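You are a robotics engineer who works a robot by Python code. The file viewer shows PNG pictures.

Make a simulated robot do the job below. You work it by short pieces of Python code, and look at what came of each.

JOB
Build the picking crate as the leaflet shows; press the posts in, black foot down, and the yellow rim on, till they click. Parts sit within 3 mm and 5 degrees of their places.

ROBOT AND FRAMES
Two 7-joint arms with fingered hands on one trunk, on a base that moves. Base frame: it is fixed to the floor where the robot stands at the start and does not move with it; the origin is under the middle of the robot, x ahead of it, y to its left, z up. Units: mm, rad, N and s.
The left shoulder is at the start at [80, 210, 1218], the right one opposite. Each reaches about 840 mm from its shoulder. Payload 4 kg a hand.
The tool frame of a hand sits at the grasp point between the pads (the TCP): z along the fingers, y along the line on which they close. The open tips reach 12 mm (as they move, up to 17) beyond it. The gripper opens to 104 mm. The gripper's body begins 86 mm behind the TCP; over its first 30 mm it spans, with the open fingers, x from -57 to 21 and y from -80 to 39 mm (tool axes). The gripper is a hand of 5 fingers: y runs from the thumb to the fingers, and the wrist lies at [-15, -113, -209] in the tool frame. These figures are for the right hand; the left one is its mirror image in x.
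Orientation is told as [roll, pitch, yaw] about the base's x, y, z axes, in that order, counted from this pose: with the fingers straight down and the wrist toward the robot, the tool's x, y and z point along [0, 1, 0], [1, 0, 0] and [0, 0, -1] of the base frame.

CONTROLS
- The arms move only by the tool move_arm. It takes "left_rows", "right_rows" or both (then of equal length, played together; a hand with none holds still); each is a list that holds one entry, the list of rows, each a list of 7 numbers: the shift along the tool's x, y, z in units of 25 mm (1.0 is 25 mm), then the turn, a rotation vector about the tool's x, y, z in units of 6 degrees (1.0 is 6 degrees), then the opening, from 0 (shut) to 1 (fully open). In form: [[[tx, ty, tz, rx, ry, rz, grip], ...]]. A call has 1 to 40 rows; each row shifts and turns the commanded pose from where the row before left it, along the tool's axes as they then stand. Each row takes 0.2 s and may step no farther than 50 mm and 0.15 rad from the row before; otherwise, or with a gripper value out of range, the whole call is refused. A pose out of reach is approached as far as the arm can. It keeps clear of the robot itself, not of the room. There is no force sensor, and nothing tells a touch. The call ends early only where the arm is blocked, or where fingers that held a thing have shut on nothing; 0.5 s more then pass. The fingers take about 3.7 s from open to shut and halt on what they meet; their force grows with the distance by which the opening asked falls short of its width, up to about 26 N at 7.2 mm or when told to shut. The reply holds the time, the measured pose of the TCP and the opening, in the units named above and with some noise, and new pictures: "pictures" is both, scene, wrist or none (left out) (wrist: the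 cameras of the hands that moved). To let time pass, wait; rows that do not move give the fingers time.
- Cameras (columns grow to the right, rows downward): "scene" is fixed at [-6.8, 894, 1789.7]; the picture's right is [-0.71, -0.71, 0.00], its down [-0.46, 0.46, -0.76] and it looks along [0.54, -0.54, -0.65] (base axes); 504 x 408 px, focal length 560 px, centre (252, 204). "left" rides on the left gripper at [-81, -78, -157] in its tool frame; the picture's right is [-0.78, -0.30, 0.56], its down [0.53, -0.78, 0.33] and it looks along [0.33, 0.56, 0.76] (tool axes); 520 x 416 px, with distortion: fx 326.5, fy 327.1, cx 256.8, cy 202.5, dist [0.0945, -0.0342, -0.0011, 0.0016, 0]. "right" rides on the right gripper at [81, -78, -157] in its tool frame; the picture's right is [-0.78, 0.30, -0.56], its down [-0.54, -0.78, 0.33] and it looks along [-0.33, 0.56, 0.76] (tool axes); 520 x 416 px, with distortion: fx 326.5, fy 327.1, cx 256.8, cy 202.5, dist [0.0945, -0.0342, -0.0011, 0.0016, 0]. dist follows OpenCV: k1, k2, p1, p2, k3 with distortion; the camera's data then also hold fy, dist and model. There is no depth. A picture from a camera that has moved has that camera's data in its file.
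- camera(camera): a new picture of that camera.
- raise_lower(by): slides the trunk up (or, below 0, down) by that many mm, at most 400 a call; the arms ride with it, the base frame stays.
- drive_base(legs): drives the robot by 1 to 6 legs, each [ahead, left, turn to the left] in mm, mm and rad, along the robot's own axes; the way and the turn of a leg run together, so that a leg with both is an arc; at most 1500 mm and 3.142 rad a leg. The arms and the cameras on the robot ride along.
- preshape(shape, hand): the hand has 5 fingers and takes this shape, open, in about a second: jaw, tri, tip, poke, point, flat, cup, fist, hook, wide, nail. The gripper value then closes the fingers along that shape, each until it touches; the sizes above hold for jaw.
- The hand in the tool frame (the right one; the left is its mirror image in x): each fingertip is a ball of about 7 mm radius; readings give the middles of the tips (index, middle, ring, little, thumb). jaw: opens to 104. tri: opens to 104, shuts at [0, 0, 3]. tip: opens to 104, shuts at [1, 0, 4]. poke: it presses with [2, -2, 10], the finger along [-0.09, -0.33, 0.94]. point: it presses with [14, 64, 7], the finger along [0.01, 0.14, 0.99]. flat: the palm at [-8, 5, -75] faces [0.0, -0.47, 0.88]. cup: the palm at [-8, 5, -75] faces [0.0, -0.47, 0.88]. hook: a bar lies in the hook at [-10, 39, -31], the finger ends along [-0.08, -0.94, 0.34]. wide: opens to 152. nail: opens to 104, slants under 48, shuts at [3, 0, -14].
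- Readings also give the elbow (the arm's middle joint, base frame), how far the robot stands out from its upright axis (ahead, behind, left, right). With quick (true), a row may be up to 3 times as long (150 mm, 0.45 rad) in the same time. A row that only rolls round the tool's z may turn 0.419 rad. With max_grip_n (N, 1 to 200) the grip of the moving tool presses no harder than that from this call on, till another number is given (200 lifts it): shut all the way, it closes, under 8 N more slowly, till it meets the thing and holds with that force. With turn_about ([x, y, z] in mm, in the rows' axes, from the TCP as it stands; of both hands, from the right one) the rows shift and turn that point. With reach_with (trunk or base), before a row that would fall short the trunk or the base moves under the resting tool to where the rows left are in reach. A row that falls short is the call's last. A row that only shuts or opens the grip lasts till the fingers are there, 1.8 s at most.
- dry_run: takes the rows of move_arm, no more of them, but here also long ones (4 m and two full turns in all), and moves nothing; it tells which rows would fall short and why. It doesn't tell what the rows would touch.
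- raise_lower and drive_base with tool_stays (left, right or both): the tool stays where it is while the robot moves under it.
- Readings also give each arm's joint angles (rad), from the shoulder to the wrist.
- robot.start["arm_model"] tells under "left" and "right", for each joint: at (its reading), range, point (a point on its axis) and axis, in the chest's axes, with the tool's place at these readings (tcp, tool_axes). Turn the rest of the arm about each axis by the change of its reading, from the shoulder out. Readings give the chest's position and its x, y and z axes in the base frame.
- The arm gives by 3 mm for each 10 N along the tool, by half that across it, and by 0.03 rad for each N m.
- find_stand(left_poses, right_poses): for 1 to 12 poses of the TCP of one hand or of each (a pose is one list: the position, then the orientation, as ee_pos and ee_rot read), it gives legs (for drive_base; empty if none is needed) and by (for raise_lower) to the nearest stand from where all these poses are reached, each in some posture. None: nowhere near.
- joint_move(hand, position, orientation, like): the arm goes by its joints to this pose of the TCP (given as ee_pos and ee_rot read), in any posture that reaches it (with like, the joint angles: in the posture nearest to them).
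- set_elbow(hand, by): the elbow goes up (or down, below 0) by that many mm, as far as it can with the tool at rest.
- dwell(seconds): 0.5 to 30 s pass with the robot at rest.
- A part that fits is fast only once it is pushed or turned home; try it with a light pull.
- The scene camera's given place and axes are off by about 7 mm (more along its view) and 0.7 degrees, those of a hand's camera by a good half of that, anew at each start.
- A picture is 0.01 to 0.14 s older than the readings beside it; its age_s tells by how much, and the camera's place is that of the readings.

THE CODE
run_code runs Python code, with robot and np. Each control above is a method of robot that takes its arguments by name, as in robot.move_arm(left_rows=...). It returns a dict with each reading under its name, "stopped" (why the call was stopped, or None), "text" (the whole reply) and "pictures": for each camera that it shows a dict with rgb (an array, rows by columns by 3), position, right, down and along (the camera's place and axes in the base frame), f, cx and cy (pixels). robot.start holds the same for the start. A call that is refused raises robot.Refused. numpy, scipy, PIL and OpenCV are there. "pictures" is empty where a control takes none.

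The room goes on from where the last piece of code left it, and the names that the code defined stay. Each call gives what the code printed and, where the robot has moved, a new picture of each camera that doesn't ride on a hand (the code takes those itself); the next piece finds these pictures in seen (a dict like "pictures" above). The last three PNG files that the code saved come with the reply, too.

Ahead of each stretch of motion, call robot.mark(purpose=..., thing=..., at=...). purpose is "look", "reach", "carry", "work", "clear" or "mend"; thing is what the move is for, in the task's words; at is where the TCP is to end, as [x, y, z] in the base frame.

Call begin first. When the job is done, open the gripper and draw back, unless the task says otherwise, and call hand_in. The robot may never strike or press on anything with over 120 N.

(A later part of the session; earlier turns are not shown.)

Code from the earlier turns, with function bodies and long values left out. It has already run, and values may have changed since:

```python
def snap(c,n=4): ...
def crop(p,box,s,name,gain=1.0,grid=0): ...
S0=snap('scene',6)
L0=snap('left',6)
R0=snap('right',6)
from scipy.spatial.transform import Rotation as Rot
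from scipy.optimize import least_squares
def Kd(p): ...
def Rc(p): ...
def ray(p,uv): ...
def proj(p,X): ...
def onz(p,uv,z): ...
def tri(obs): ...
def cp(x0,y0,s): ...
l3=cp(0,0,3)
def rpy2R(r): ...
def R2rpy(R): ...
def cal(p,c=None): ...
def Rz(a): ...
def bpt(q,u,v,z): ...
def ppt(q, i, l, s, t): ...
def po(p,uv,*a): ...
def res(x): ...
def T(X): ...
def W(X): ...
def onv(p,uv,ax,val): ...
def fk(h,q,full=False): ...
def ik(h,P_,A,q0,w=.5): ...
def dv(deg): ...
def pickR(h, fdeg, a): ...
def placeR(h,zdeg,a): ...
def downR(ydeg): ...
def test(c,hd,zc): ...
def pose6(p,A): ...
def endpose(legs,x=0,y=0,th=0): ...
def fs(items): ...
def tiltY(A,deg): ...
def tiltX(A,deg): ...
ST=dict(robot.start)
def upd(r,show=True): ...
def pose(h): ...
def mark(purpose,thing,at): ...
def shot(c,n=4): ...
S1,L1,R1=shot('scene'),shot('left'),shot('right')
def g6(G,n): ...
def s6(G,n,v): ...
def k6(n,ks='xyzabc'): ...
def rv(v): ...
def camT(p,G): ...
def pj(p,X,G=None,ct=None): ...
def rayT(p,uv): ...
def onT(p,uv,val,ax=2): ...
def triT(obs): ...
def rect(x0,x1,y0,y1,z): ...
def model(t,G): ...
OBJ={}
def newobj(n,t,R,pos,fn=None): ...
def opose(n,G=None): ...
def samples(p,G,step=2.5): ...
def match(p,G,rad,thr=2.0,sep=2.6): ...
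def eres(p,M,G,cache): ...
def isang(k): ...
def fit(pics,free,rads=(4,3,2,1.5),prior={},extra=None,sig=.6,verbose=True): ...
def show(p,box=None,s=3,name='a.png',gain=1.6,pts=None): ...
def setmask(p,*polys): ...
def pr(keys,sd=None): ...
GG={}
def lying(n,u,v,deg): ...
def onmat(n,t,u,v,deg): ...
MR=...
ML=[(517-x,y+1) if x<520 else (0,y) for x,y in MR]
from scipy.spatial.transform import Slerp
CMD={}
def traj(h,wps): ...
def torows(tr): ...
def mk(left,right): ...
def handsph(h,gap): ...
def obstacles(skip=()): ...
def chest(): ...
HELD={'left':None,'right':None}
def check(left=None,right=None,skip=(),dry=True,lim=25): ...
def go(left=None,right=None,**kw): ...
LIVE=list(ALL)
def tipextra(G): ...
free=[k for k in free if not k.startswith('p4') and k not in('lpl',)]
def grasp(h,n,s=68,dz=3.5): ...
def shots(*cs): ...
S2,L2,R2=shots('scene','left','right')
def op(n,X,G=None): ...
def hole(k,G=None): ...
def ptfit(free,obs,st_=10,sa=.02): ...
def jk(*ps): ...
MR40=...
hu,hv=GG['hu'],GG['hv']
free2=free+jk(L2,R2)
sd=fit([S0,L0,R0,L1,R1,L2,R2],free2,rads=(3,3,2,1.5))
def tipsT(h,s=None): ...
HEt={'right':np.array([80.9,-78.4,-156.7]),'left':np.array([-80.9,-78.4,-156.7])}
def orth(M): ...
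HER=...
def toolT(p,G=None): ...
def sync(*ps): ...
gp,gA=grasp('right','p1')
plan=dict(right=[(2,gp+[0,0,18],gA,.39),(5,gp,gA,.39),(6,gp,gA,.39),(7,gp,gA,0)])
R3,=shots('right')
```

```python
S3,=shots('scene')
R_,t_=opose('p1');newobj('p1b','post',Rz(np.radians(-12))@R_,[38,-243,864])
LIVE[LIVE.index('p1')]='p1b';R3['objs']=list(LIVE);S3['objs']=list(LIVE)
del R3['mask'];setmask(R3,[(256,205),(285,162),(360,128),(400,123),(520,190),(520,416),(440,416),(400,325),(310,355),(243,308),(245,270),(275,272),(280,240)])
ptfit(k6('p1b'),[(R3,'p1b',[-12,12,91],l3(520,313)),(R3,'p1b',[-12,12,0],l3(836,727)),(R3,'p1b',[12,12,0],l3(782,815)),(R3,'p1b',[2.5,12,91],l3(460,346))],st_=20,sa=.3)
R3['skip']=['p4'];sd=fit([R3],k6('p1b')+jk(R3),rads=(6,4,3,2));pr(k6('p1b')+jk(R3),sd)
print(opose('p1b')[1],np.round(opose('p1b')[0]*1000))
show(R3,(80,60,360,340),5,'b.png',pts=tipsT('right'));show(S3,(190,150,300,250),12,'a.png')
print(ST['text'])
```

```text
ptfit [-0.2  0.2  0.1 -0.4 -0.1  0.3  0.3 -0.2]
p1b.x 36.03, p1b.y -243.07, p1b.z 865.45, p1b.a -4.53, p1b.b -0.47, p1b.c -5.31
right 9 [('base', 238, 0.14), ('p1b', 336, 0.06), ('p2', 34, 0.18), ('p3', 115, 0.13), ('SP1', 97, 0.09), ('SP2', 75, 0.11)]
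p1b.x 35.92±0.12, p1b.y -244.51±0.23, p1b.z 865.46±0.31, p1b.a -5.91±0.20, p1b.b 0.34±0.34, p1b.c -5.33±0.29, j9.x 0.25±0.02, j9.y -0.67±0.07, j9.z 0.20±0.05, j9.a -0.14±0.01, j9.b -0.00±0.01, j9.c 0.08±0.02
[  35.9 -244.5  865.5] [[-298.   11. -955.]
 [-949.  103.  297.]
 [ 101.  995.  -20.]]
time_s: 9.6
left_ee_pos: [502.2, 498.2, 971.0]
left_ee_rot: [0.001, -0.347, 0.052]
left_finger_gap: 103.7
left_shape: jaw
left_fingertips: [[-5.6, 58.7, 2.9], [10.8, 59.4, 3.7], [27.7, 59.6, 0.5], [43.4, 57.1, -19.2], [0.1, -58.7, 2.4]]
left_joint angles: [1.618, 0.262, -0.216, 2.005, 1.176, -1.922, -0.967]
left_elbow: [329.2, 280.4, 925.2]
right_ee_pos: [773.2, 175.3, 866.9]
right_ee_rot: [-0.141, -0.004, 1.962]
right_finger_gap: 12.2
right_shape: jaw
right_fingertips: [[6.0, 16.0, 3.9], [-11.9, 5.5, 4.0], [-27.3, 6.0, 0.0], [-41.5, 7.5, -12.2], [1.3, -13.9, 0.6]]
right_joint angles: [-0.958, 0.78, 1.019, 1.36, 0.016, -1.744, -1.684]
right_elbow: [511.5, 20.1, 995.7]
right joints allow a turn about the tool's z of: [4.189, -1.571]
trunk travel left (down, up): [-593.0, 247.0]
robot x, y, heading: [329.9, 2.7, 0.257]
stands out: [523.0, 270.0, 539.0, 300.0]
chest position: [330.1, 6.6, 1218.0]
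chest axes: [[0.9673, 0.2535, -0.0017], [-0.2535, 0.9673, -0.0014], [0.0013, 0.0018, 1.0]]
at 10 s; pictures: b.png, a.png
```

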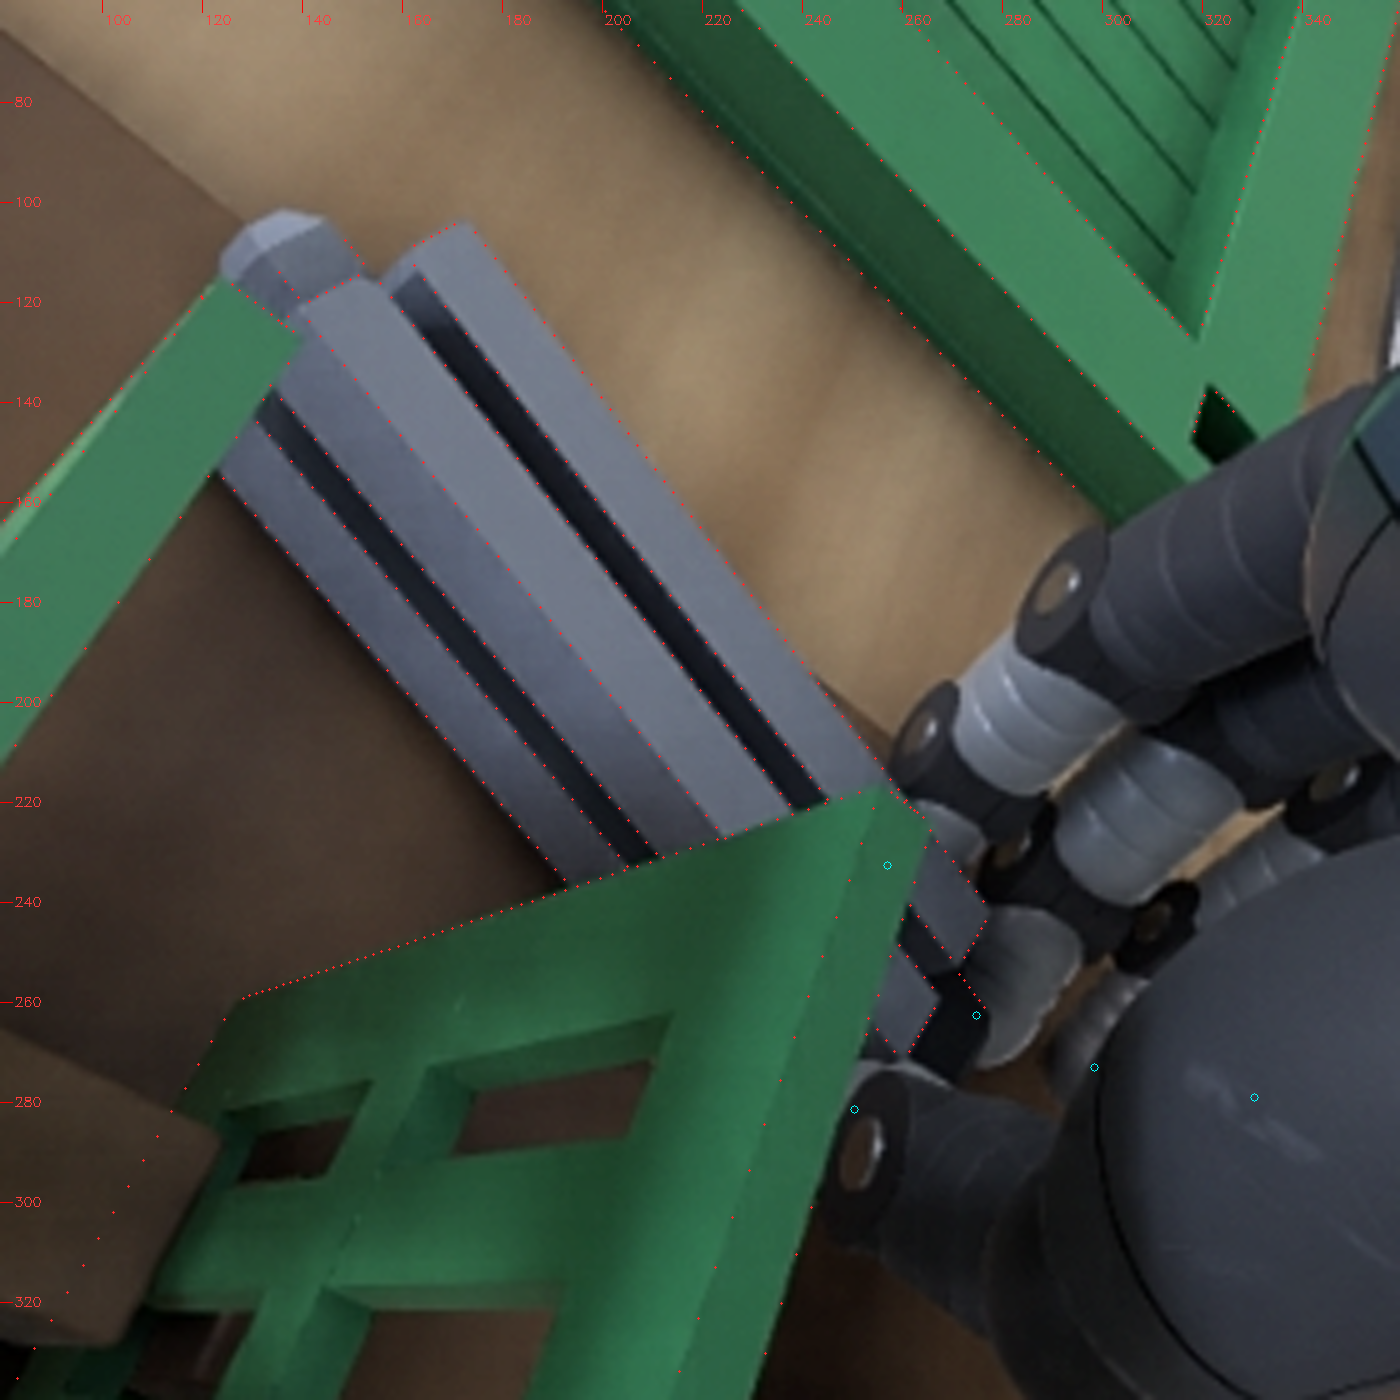

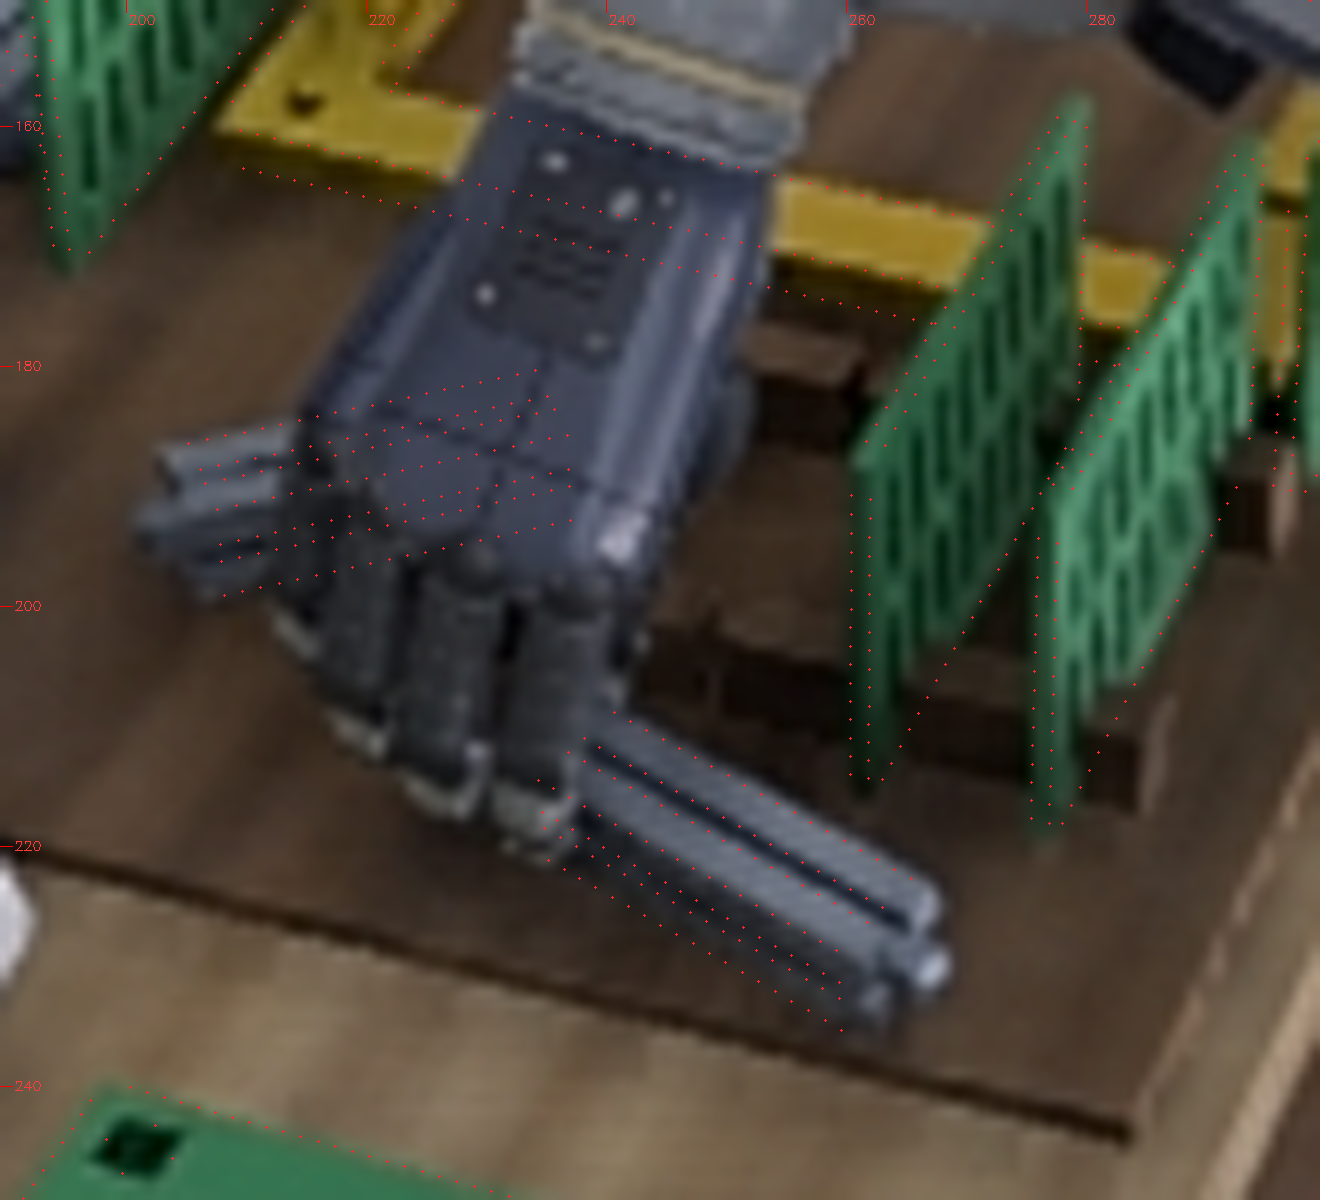

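```python
def handsph(h,gap):
    S=[('wrist',-15,-113,-209,62),('j7',-15,-75,-158,40),('cam',81,-82,-162,22),('cam',45,-78,-157,18)];ty=gap/2+7
    for x in(-42,-17,8):
        for s_ in np.linspace(0,1,4): S.append(('palm',x,-40+65*s_,-115+37*s_,16))
    k=np.clip((gap-41)/63,-.3,1)
    for x,z in((6,4),(-11,4),(-28,1),(-44,-13)):
        pts=np.array([(x*1.1,25,-74,10),(x*1.05,30+ty*.55,-32+z/2,9),(x,ty+13-8*k,z-9-5*k,8),(x,ty,z,7)])
        for a,b in zip(pts,pts[1:]):
            for s_ in(.5,1): S.append(('finger',*(a+(b-a)*s_)))
    pts=np.array([(0,-30,-95,21),(3,-40-6*k,-64,15),(0,-ty-11+11*k,-18,9),(0,-ty-1,3,8)])
    for a,b in zip(pts,pts[1:]):
        for s_ in(0,.33,.66,1): S.append(('thumb',*(a+(b-a)*s_)))
    nm=[s[0] for s in S];S=np.array([s[1:] for s in S],float)
    if h=='left':S[:,0]*=-1
    return nm,S
def obstacles(skip=()):
    I=np.eye(3);O=[('table',I,np.zeros(3),(-135,-690,0),(330,370,843.5)),('mat',I,np.zeros(3),(-106,-670,840),(300,-202,GG['zm'])),('wall',I,np.zeros(3),(327,-2000,0),(500,2000,3000)),('shelf',I,np.zeros(3),(70,-700,1370),(400,35,1420)),
      ('rack',I,np.zeros(3),(-78,-305,850),(81,-287,874)),('rack',I,np.zeros(3),(-78,-396,850),(82,-379,874)),
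      ('leaflet',Rz(.03)@rv([0,np.radians(30),0]),np.array([117,30,843.]),(0,-212,0),(100,212,300))]
    for n in OBJ:
        if n in skip or n not in LIVE: continue
        R,t=opose(n)
        for lo,hi in model(OBJ[n]['t'],GG)[1]: O.append((n,R,t,lo,hi))
    return O
p0,A0,_=CMD['right'];p1_=p0+[55,5,0]
plan=dict(right=[(4,p1_,A0,0),(5,p1_,A0,.33),(8,p1_+[-8,4,45],Rz(np.radians(-5))@A0,.42)])
check(**plan,dry=False)
mark('mend','first post',p1_+[-8,4,45])
go(**plan,max_grip_n=8)
r=upd(robot.preshape(shape='tri',hand='right'));print(r['right_fingertips'])
CMD['right']=(*CMD['right'][:2],1.)
S4,R4=shots('scene','right');setmask(R4,MR);sync(R4)
show(R4,name='b.png',pts=tipsT('right'));show(S4,(170,130,300,250),10,'a.png');
```

```text
right ikerr 0.0 reach 496 q [-0.9  1.   1.   1.2 -0.1 -1.7 -1.6] elbow [-221.  -278.3 1034.5] {'table': (11.2, 'finger', 0), 'mat': (3.6, 'finger', 0), 'rack': (10.3, 'thumb', 5), 'SP1': (24.1, 'thumb', 0), 'p1b': (-8.0, 'thumb', 0), 'leaflet': (16.7, 'finger', 5)}
arms (178, 'arm', 'arm', 8)
t 12.7 stopped None chest z 1217.2
["right joints allow a turn about the tool's z of: [3.665, -1.396]"]
right at [  86.8 -232.5  911.3] err [ 2.3  0.2 -0.2] [-0.3 -0.   0.1] gap 42.7 q [-0.86, 0.94, 0.95, 1.23, -0.08, -1.71, -1.58] elbow [-217.7 -276.9 1032.2]
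  tips [[6.7, 28.5, 3.6], [-11.1, 29.1, 4.8], [-27.9, 29.1, -0.3], [-42.6, 31.2, -12.1], [0.1, -29.3, 2.3]]
t 13.6 stopped None
left T [-86.9 160.  971. ] gap 103.7 q [1.62, 0.26, -0.22, 2.01, 1.18, -1.92, -0.96] elbow [-328.5   29.3  926.2]
right T [  87.  -232.9  911. ] gap 98.8 q [-0.86, 0.94, 0.95, 1.23, -0.08, -1.71, -1.58] elbow [-217.7 -276.9 1032.2]
[[8.1, 57.9, 3.4], [-8.3, 57.8, 3.3], [-24.3, -6.5, -51.2], [-37.0, -9.1, -57.2], [0.0, -59.3, 2.4]]
sync right [1.2 0.6 0.7] [-0.2  0.1  0.1]
at 14 s; pictures: scene, b.png, a.png
```

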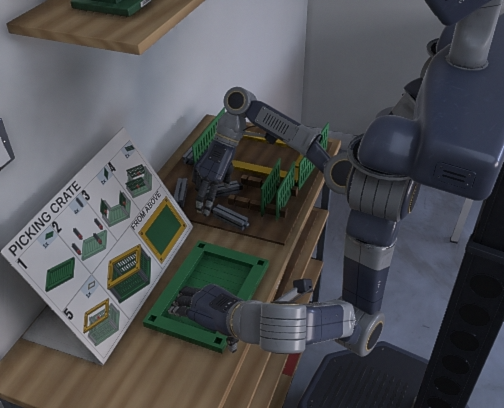

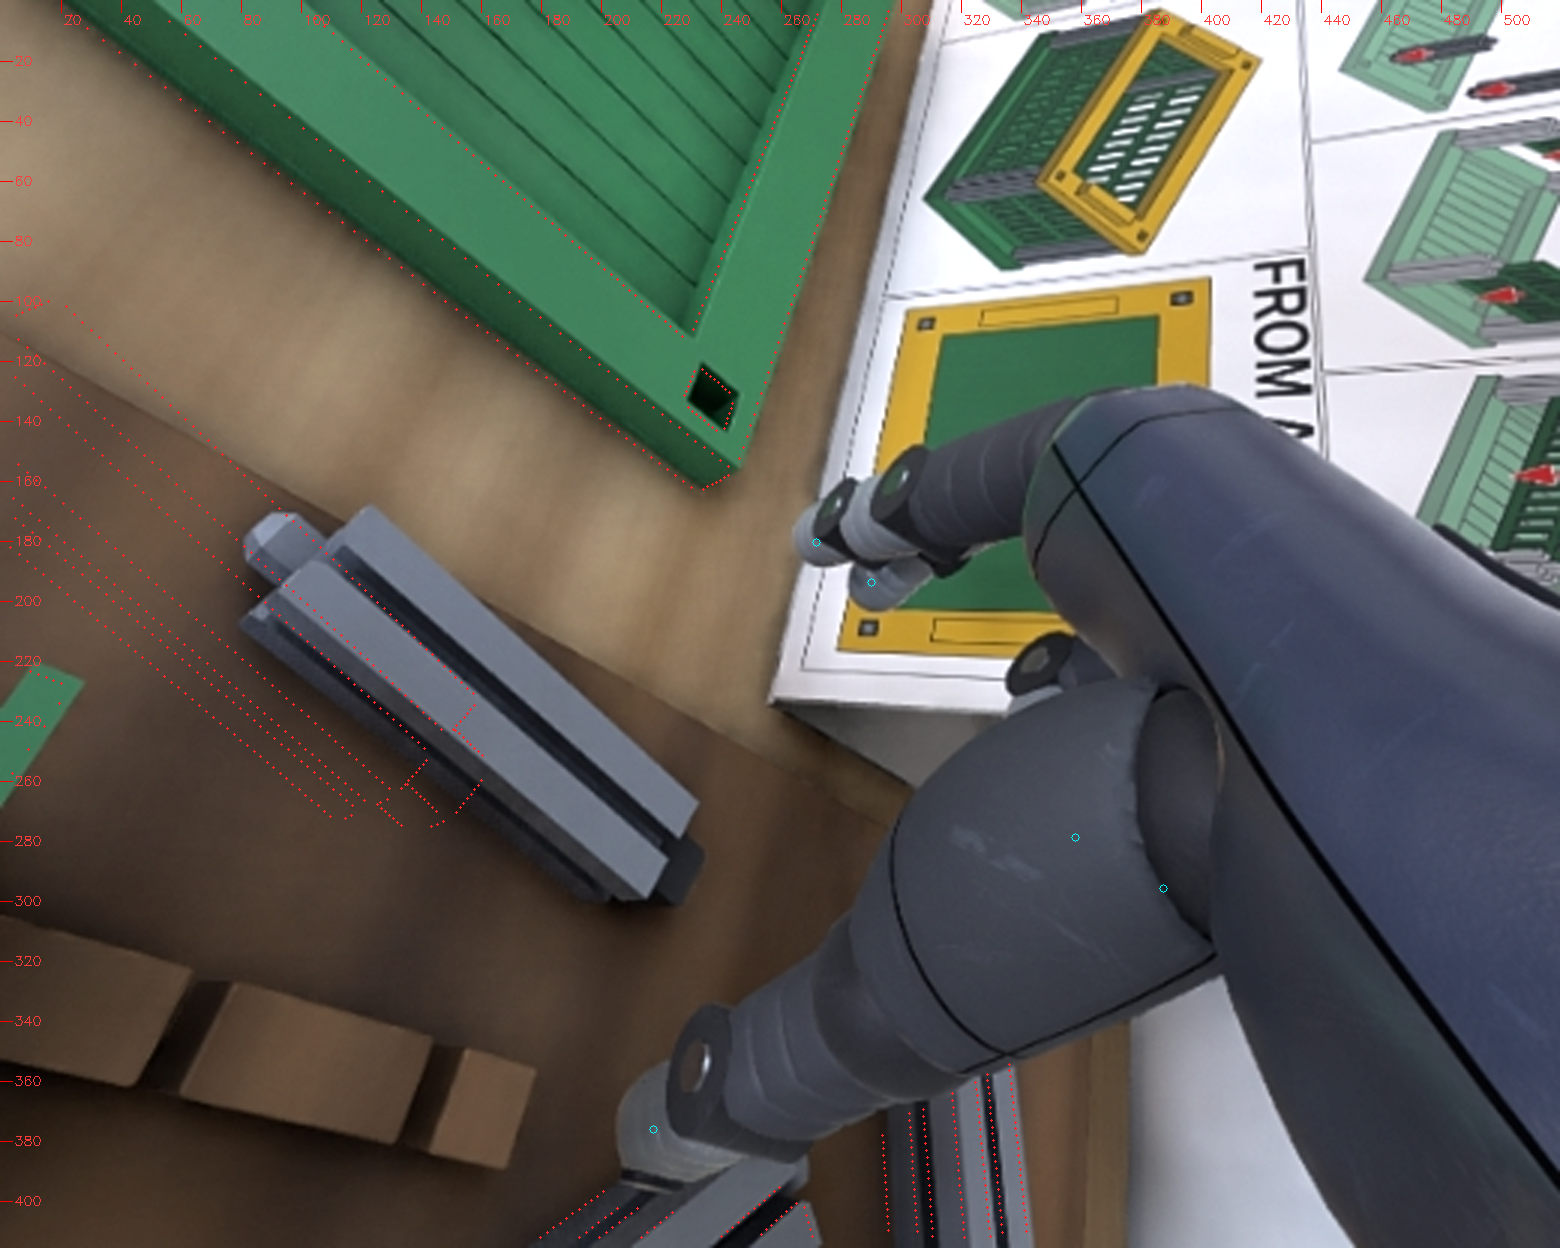

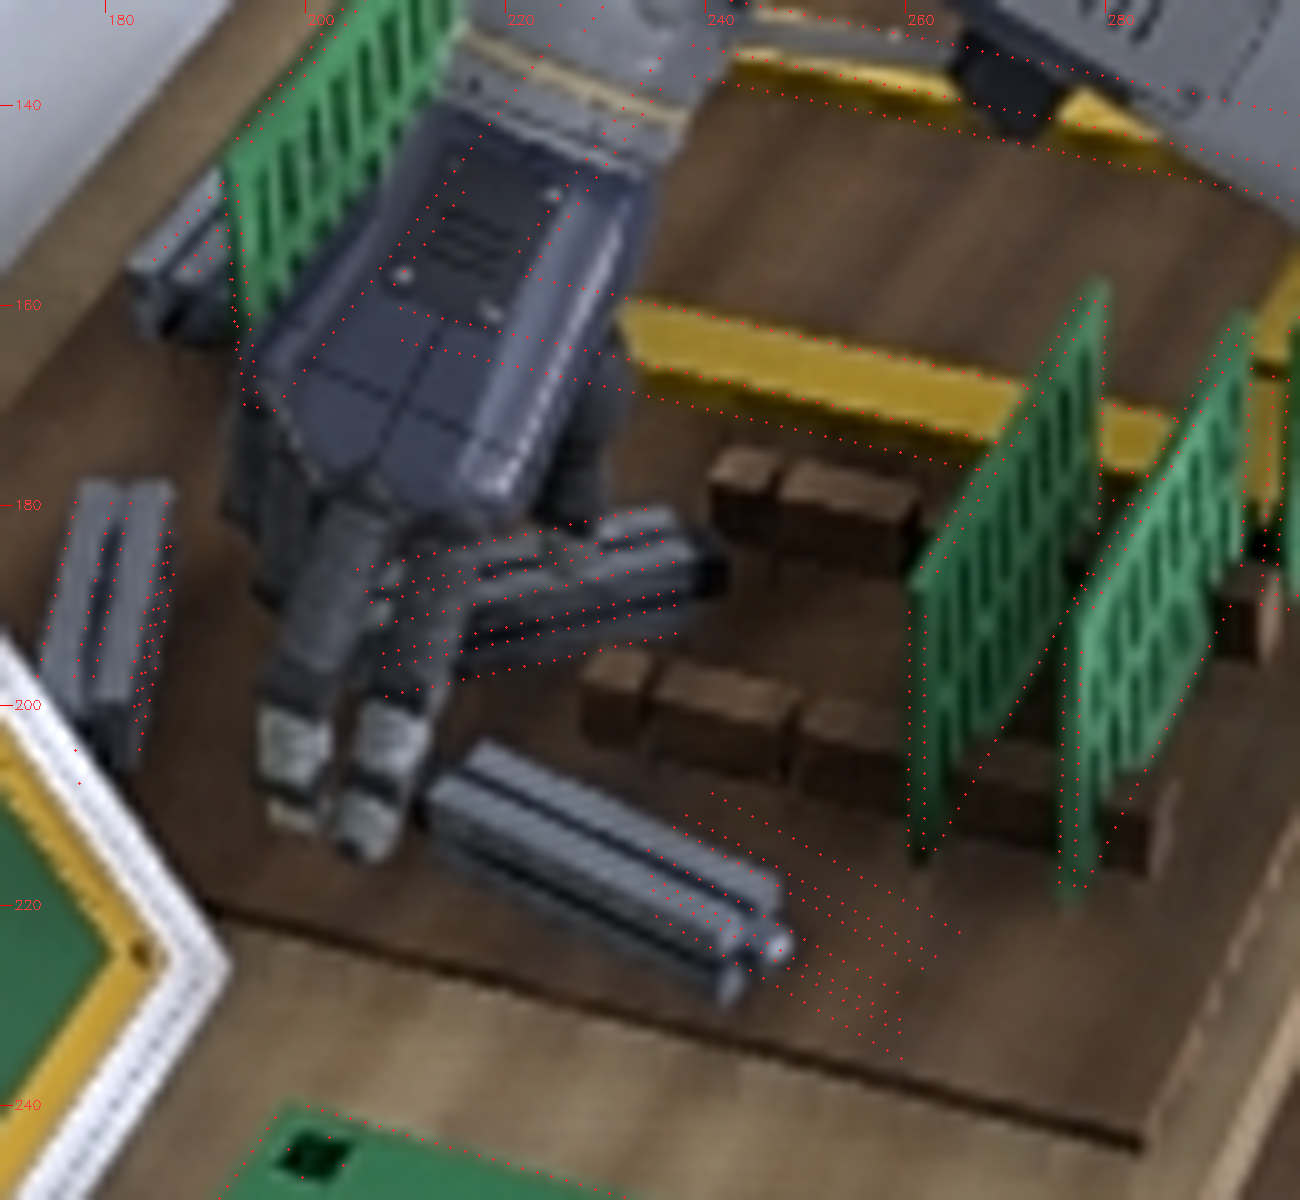

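```python
lying('p1c',45,-226,-15);LIVE[LIVE.index('p1b')]='p1c';R4['objs']=list(LIVE);R4['skip']=['p4']
ptfit(k6('p1c','xyc'),[(R4,'p1c',[-12,12,91],l3(368,505)),(R4,'p1c',[-12,12,0],l3(699,802)),(R4,'p1c',[12,12,0],l3(647,899))],sa=.3)
sd=fit([R4],k6('p1c','xyc')+jk(R4));pr(k6('p1c','xyc')+jk(R4),sd);sync(R4)
AT=5
gp,gA=grasp('right','p1c',s=70);print(gp)
plan=dict(right=[(5,gp+[3,-2,36],gA,.52),(7,gp+[0,0,18],gA,.38),(10,gp,gA,.36),(11,gp,gA,0)])
check(**plan,dry=False)
mark('mend','first post',gp)
go(**plan,max_grip_n=12)
R5,=shots('right');sync(R5)
show(R5,(130,130,390,370),6,name='b.png',pts=tipsT('right'));
```

```text
ptfit [ 0.3  0.4 -0.4 -0.  -0.1 -0.3]
p1c.x 47.56, p1c.y -229.97, p1c.c -12.85
right 12 [('base', 258, 0.14), ('p1c', 390, 0.08), ('p2', 43, 0.07), ('p3', 98, 0.08), ('SP1', 11, 0.05)]
p1c.x 46.59±0.09, p1c.y -230.85±0.05, p1c.c -13.29±0.05, j12.x -0.48±0.07, j12.y -0.65±0.11, j12.z -0.57±0.10, j12.a -0.07±0.02, j12.b 0.08±0.02, j12.c -0.00±0.02
sync right [-0.7 -0.8 -0.8] [-0.1  0.1 -0. ]
[  22.9 -225.3  866.7]
right ikerr 0.0 reach 470 q [-1.1  0.8  1.1  1.5 -0.  -1.6 -1.4] elbow [-288.7 -272.7  993.4] {'SP1': (11.1, 'thumb', 8), 'p1c': (-8.0, 'thumb', 11), 'mat': (4.1, 'finger', 11), 'table': (11.7, 'finger', 11), 'rack': (18.9, 'thumb', 10)}
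arms (156, 'arm', 'arm', 5)
t 17.6 stopped None chest z 1217.3
["right joints allow a turn about the tool's z of: [4.014, -1.92]"]
right at [  22.5 -225.3  865.9] err [-0.3 -0.1 -0.8] [ 0.1 -0.1  0.1] gap 19.3 q [-1.12, 0.75, 1.1, 1.47, -0.03, -1.65, -1.44] elbow [-290.4 -274.3  991.4]
  tips [[8.8, 14.7, 4.5], [-9.8, 15.4, 4.5], [-24.7, -6.9, -61.1], [-35.2, -8.0, -65.9], [-0.1, -17.7, 2.3]]
sync right [ 0.4  0.2 -1.4] [ 0.2 -0.1  0. ]
at 18 s; pictures: scene, b.png
```

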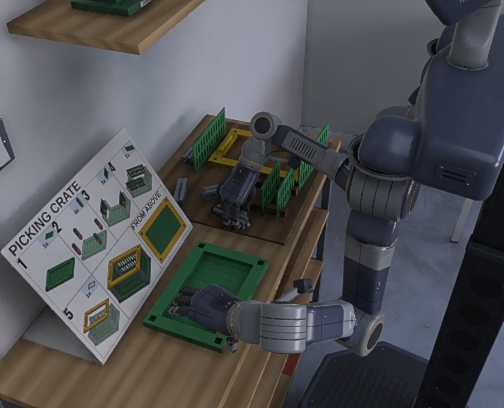

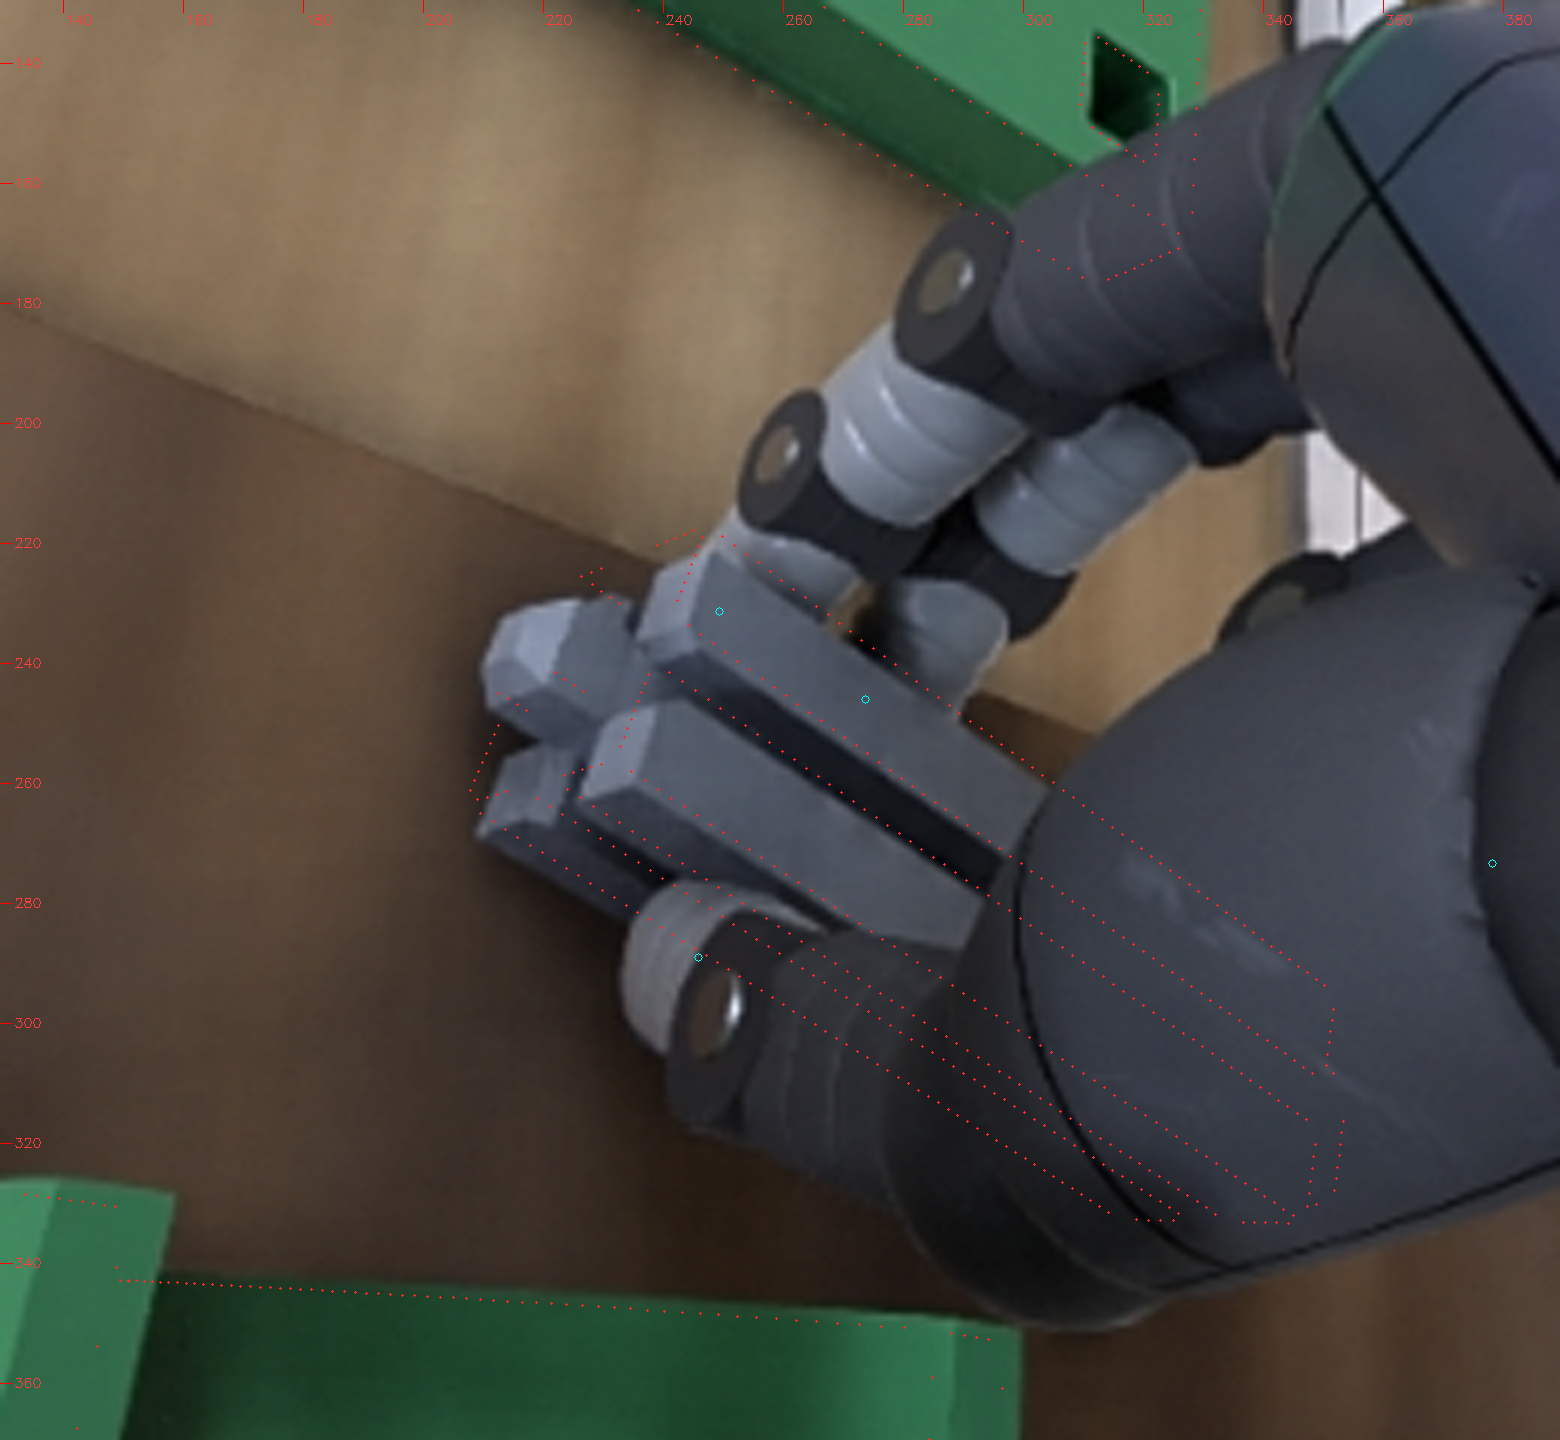

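```python
MRP=[(249,222),(250,205),(262,190),(280,168),(360,128),(400,123),(520,190),(520,416),(440,416),(400,325),(320,354),(290,350),(274,334),(238,316),(230,292),(240,274),(258,275),(268,282),(288,285),(301,260),(286,248)]
setmask(R5,MRP);R5['skip']=['p4','p1c'];fit([R5],jk(R5))
def relive(old,new):
    LIVE[LIVE.index(old)]=new
R_,t_=opose('p1c');newobj('p1d','post',R_,t_);relive('p1c','p1d');R5['objs']=list(LIVE);R5['skip']=['p4'];c5=cp(130,130,6)
ptfit(k6('p1d'),[(R5,'p1d',[-12,12,91],c5(716,549)),(R5,'p1d',[12,12,91],c5(640,777)),(R5,'p1d',[12,-12,91],c5(474,836))],sa=.03)
sd=fit([R5],k6('p1d')+jk(R5));pr(k6('p1d')+jk(R5),sd)
def inhand(n,p):
    t,A=toolT(p);R,x=opose(n);ih=(A.T@R,A.T@(x-t));print('inhand origin',ih[1],'at70',ih[1]+70*ih[0][:,2],'axes',np.round(ih[0].T*1000).tolist());return ih
IH=inhand('p1d',R5);sync(R5)
def toolfor(ih,Ro,to):
    A=Ro@ih[0].T;return to-A@ih[1],A
def upright(ih,Anom):
    Rb=opose('base')[0];c=[Rb@Rz(k*np.pi/2) for k in range(4)]
    return max(c,key=lambda R:np.trace((R@ih[0].T).T@Anom))
def hold(h,n,ih,gap):
    t=OBJ[n]['t']
    if t=='post': S=[(0,0,z,15) for z in range(0,95,10)]
    elif t=='rim': S=[(a*76,y,-5,8) for a in(-1,1) for y in np.linspace(-125,125,9)]+[(x,b*116,-5,8) for b in(-1,1) for x in np.linspace(-85,85,7)]
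    else: S=[(0,y,z,2) for y in np.linspace(-1,1,9)*(GG[t+'l']-2) for z in(2,24,45,66,88)]
    S=np.array(S,float);S[:,:3]=S[:,:3]@ih[0].T+ih[1];HELD[h]=(n,S,gap)
def sl(A,B,t): return Slerp([0,1],Rot.from_matrix([A,B]))(t).as_matrix()
hold('right','p1d',IH,19)
Ro=upright(IH,placeR('right',90,5));hp,hA=toolfor(IH,Ro,hole('FL')+[0,0,30]);print(hp,hA)
p0,A0,_=CMD['right']
plan=dict(right=[(2,p0+[0,2,25],A0,0),(5,p0+[8,35,95],sl(A0,hA,.12),0),(13,[55,20,1010],sl(A0,hA,.66),0),(18,hp+[0,-6,20],hA,0),(20,hp,hA,0)])
check(**plan,skip=['p1d'])
show(R5,(130,130,390,370),6,name='b.png');
```

```text
right 13 [('base', 276, 0.15), ('p2', 31, 0.28), ('p3', 31, 0.21), ('SP1', 53, 0.1), ('SP2', 43, 0.11)]
ptfit [ 0.3 -0.3 -0.8  0.9  0.6 -0.6]
p1d.x 90.44, p1d.y -243.71, p1d.z 863.74, p1d.a -2.27, p1d.b 0.87, p1d.c 0.29
right 13 [('base', 276, 0.15), ('p1d', 95, 0.08), ('p2', 31, 0.28), ('p3', 31, 0.21), ('SP1', 53, 0.1), ('SP2', 43, 0.11)]
p1d.x 91.29±0.53, p1d.y -242.19±0.74, p1d.z 863.31±1.31, p1d.a -2.05±0.37, p1d.b 0.49±0.53, p1d.c 1.24±0.38, j13.x -1.52±0.05, j13.y -0.62±0.04, j13.z 0.42±0.08, j13.a -0.08±0.02, j13.b 0.03±0.02, j13.c 0.05±0.02
inhand origin [-71.1  -0.1   8.5] at70 [-1.4 -1.5  2.3] axes [[-24.0, -999.0, -37.0], [-88.0, 39.0, -995.0], [996.0, -20.0, -89.0]]
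sync right [-1.6 -0.7  0.3] [-0.1  0.   0. ]
[ 71.9 110.5 961.3] [[ 0.   1.   0. ]
 [ 0.1 -0.   1. ]
 [ 1.  -0.  -0.1]]
right ikerr 0.0 reach 549 q [-1.3  1.2  1.8  0.7  0.7 -0.6 -0.8] elbow [-304.5 -183.5 1099.4] {'table*': (4.8, 'held', 0), 'table': (10.5, 'finger', 0), 'mat*': (-2.8, 'held', 0), 'mat': (2.9, 'finger', 0), 'rack': (23.9, 'thumb', 0), 'SP1': (10.8, 'thumb', 0), 'base*': (15.0, 'held', 20)}
arms (60, 'arm', 'arm', 18)
every row is in reach
right fingertips at the last pose, as now bent (base frame): [[681.0, 525.0, 970.0], [682.0, 524.0, 952.0], [684.0, 454.0, 942.0], [685.0, 448.0, 932.0], [651.0, 512.0, 962.0]]
at 18 s; pictures: scene, b.png
```

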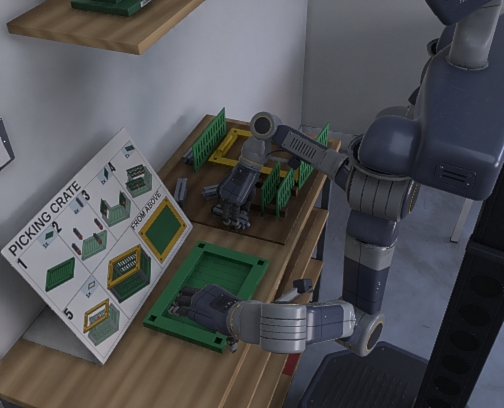

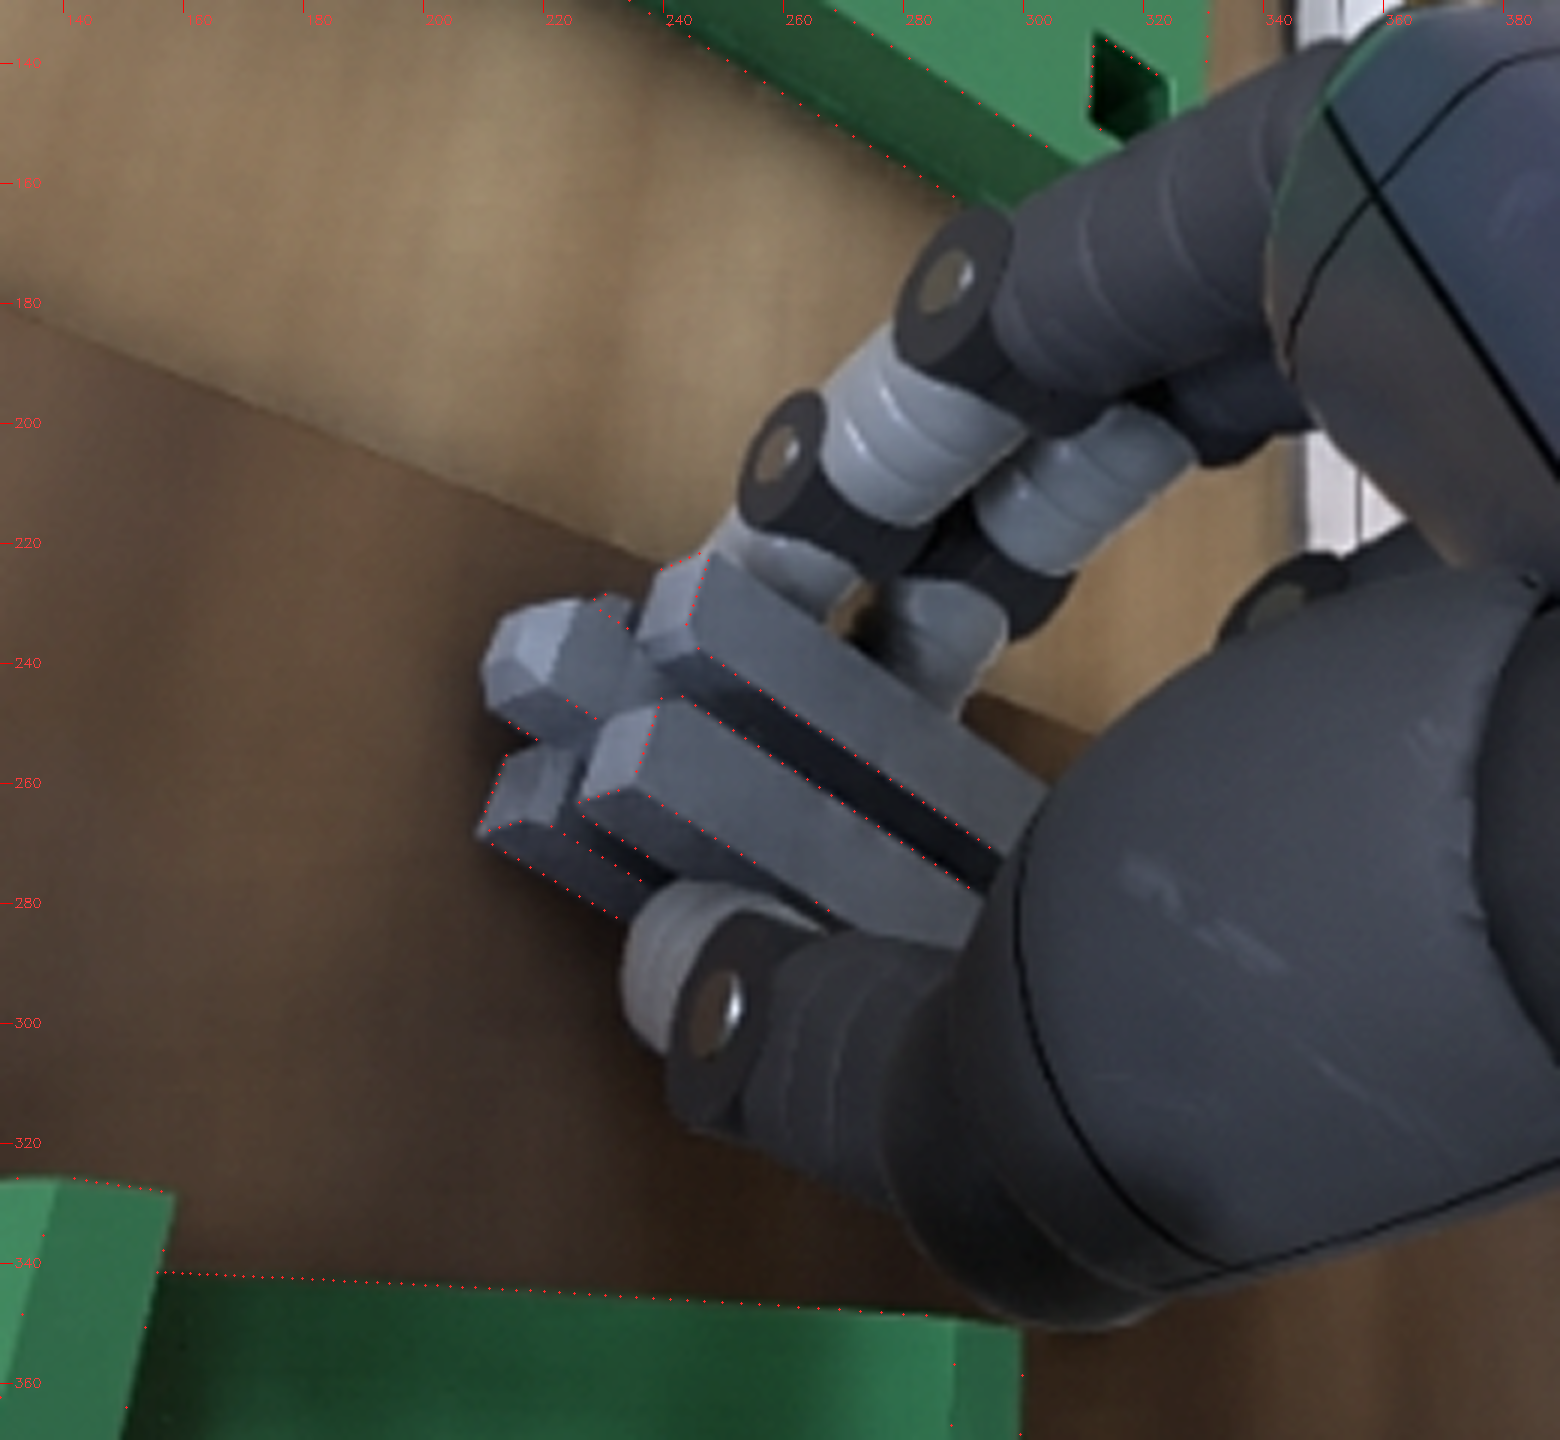

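```python
JT=.7;JA=.0015
hp,hA=toolfor(IH,Ro,hole('FL')+[0,0,24])
plan['right'][-1]=(20,hp,hA,0)
mark('carry','first post',hp-[0,0,24])
go(**plan)
S6,L6,R6=shots('scene','left','right')
def carried(old,new,ih,p,*others):
    t,A=toolT(p);newobj(new,OBJ[old]['t'],A@ih[0],t+A@ih[1]);relive(old,new)
    for q in(p,)+others:q['objs']=list(LIVE)
carried('p1d','p1e',IH,R6,S6,L6);setmask(L6,ML);setmask(R6,MRP)
show(L6,(200,60,400,260),7,'a.png');show(R6,None,3,'b.png');show(S6,(110,240,230,360),10,'c.png');
```

```text
t 22.3 stopped None chest z 1218.9
["right joints allow a turn about the tool's z of: [1.745, -0.524]"]
right at [ 73.3 111.5 954.8] err [ 1.5  0.9 -0.5] [-0.3 -0.4 -0. ] gap 19.2 q [-1.33, 1.14, 1.82, 0.7, 0.75, -0.6, -0.83] elbow [-301.8 -186.  1099.3]
  tips [[8.8, 14.7, 4.5], [-9.4, 16.0, 3.0], [-25.3, -5.4, -65.0], [-37.2, -6.5, -69.9], [-0.1, -17.7, 2.3]]
at 22 s; pictures: scene, a.png, b.png, c.png
```

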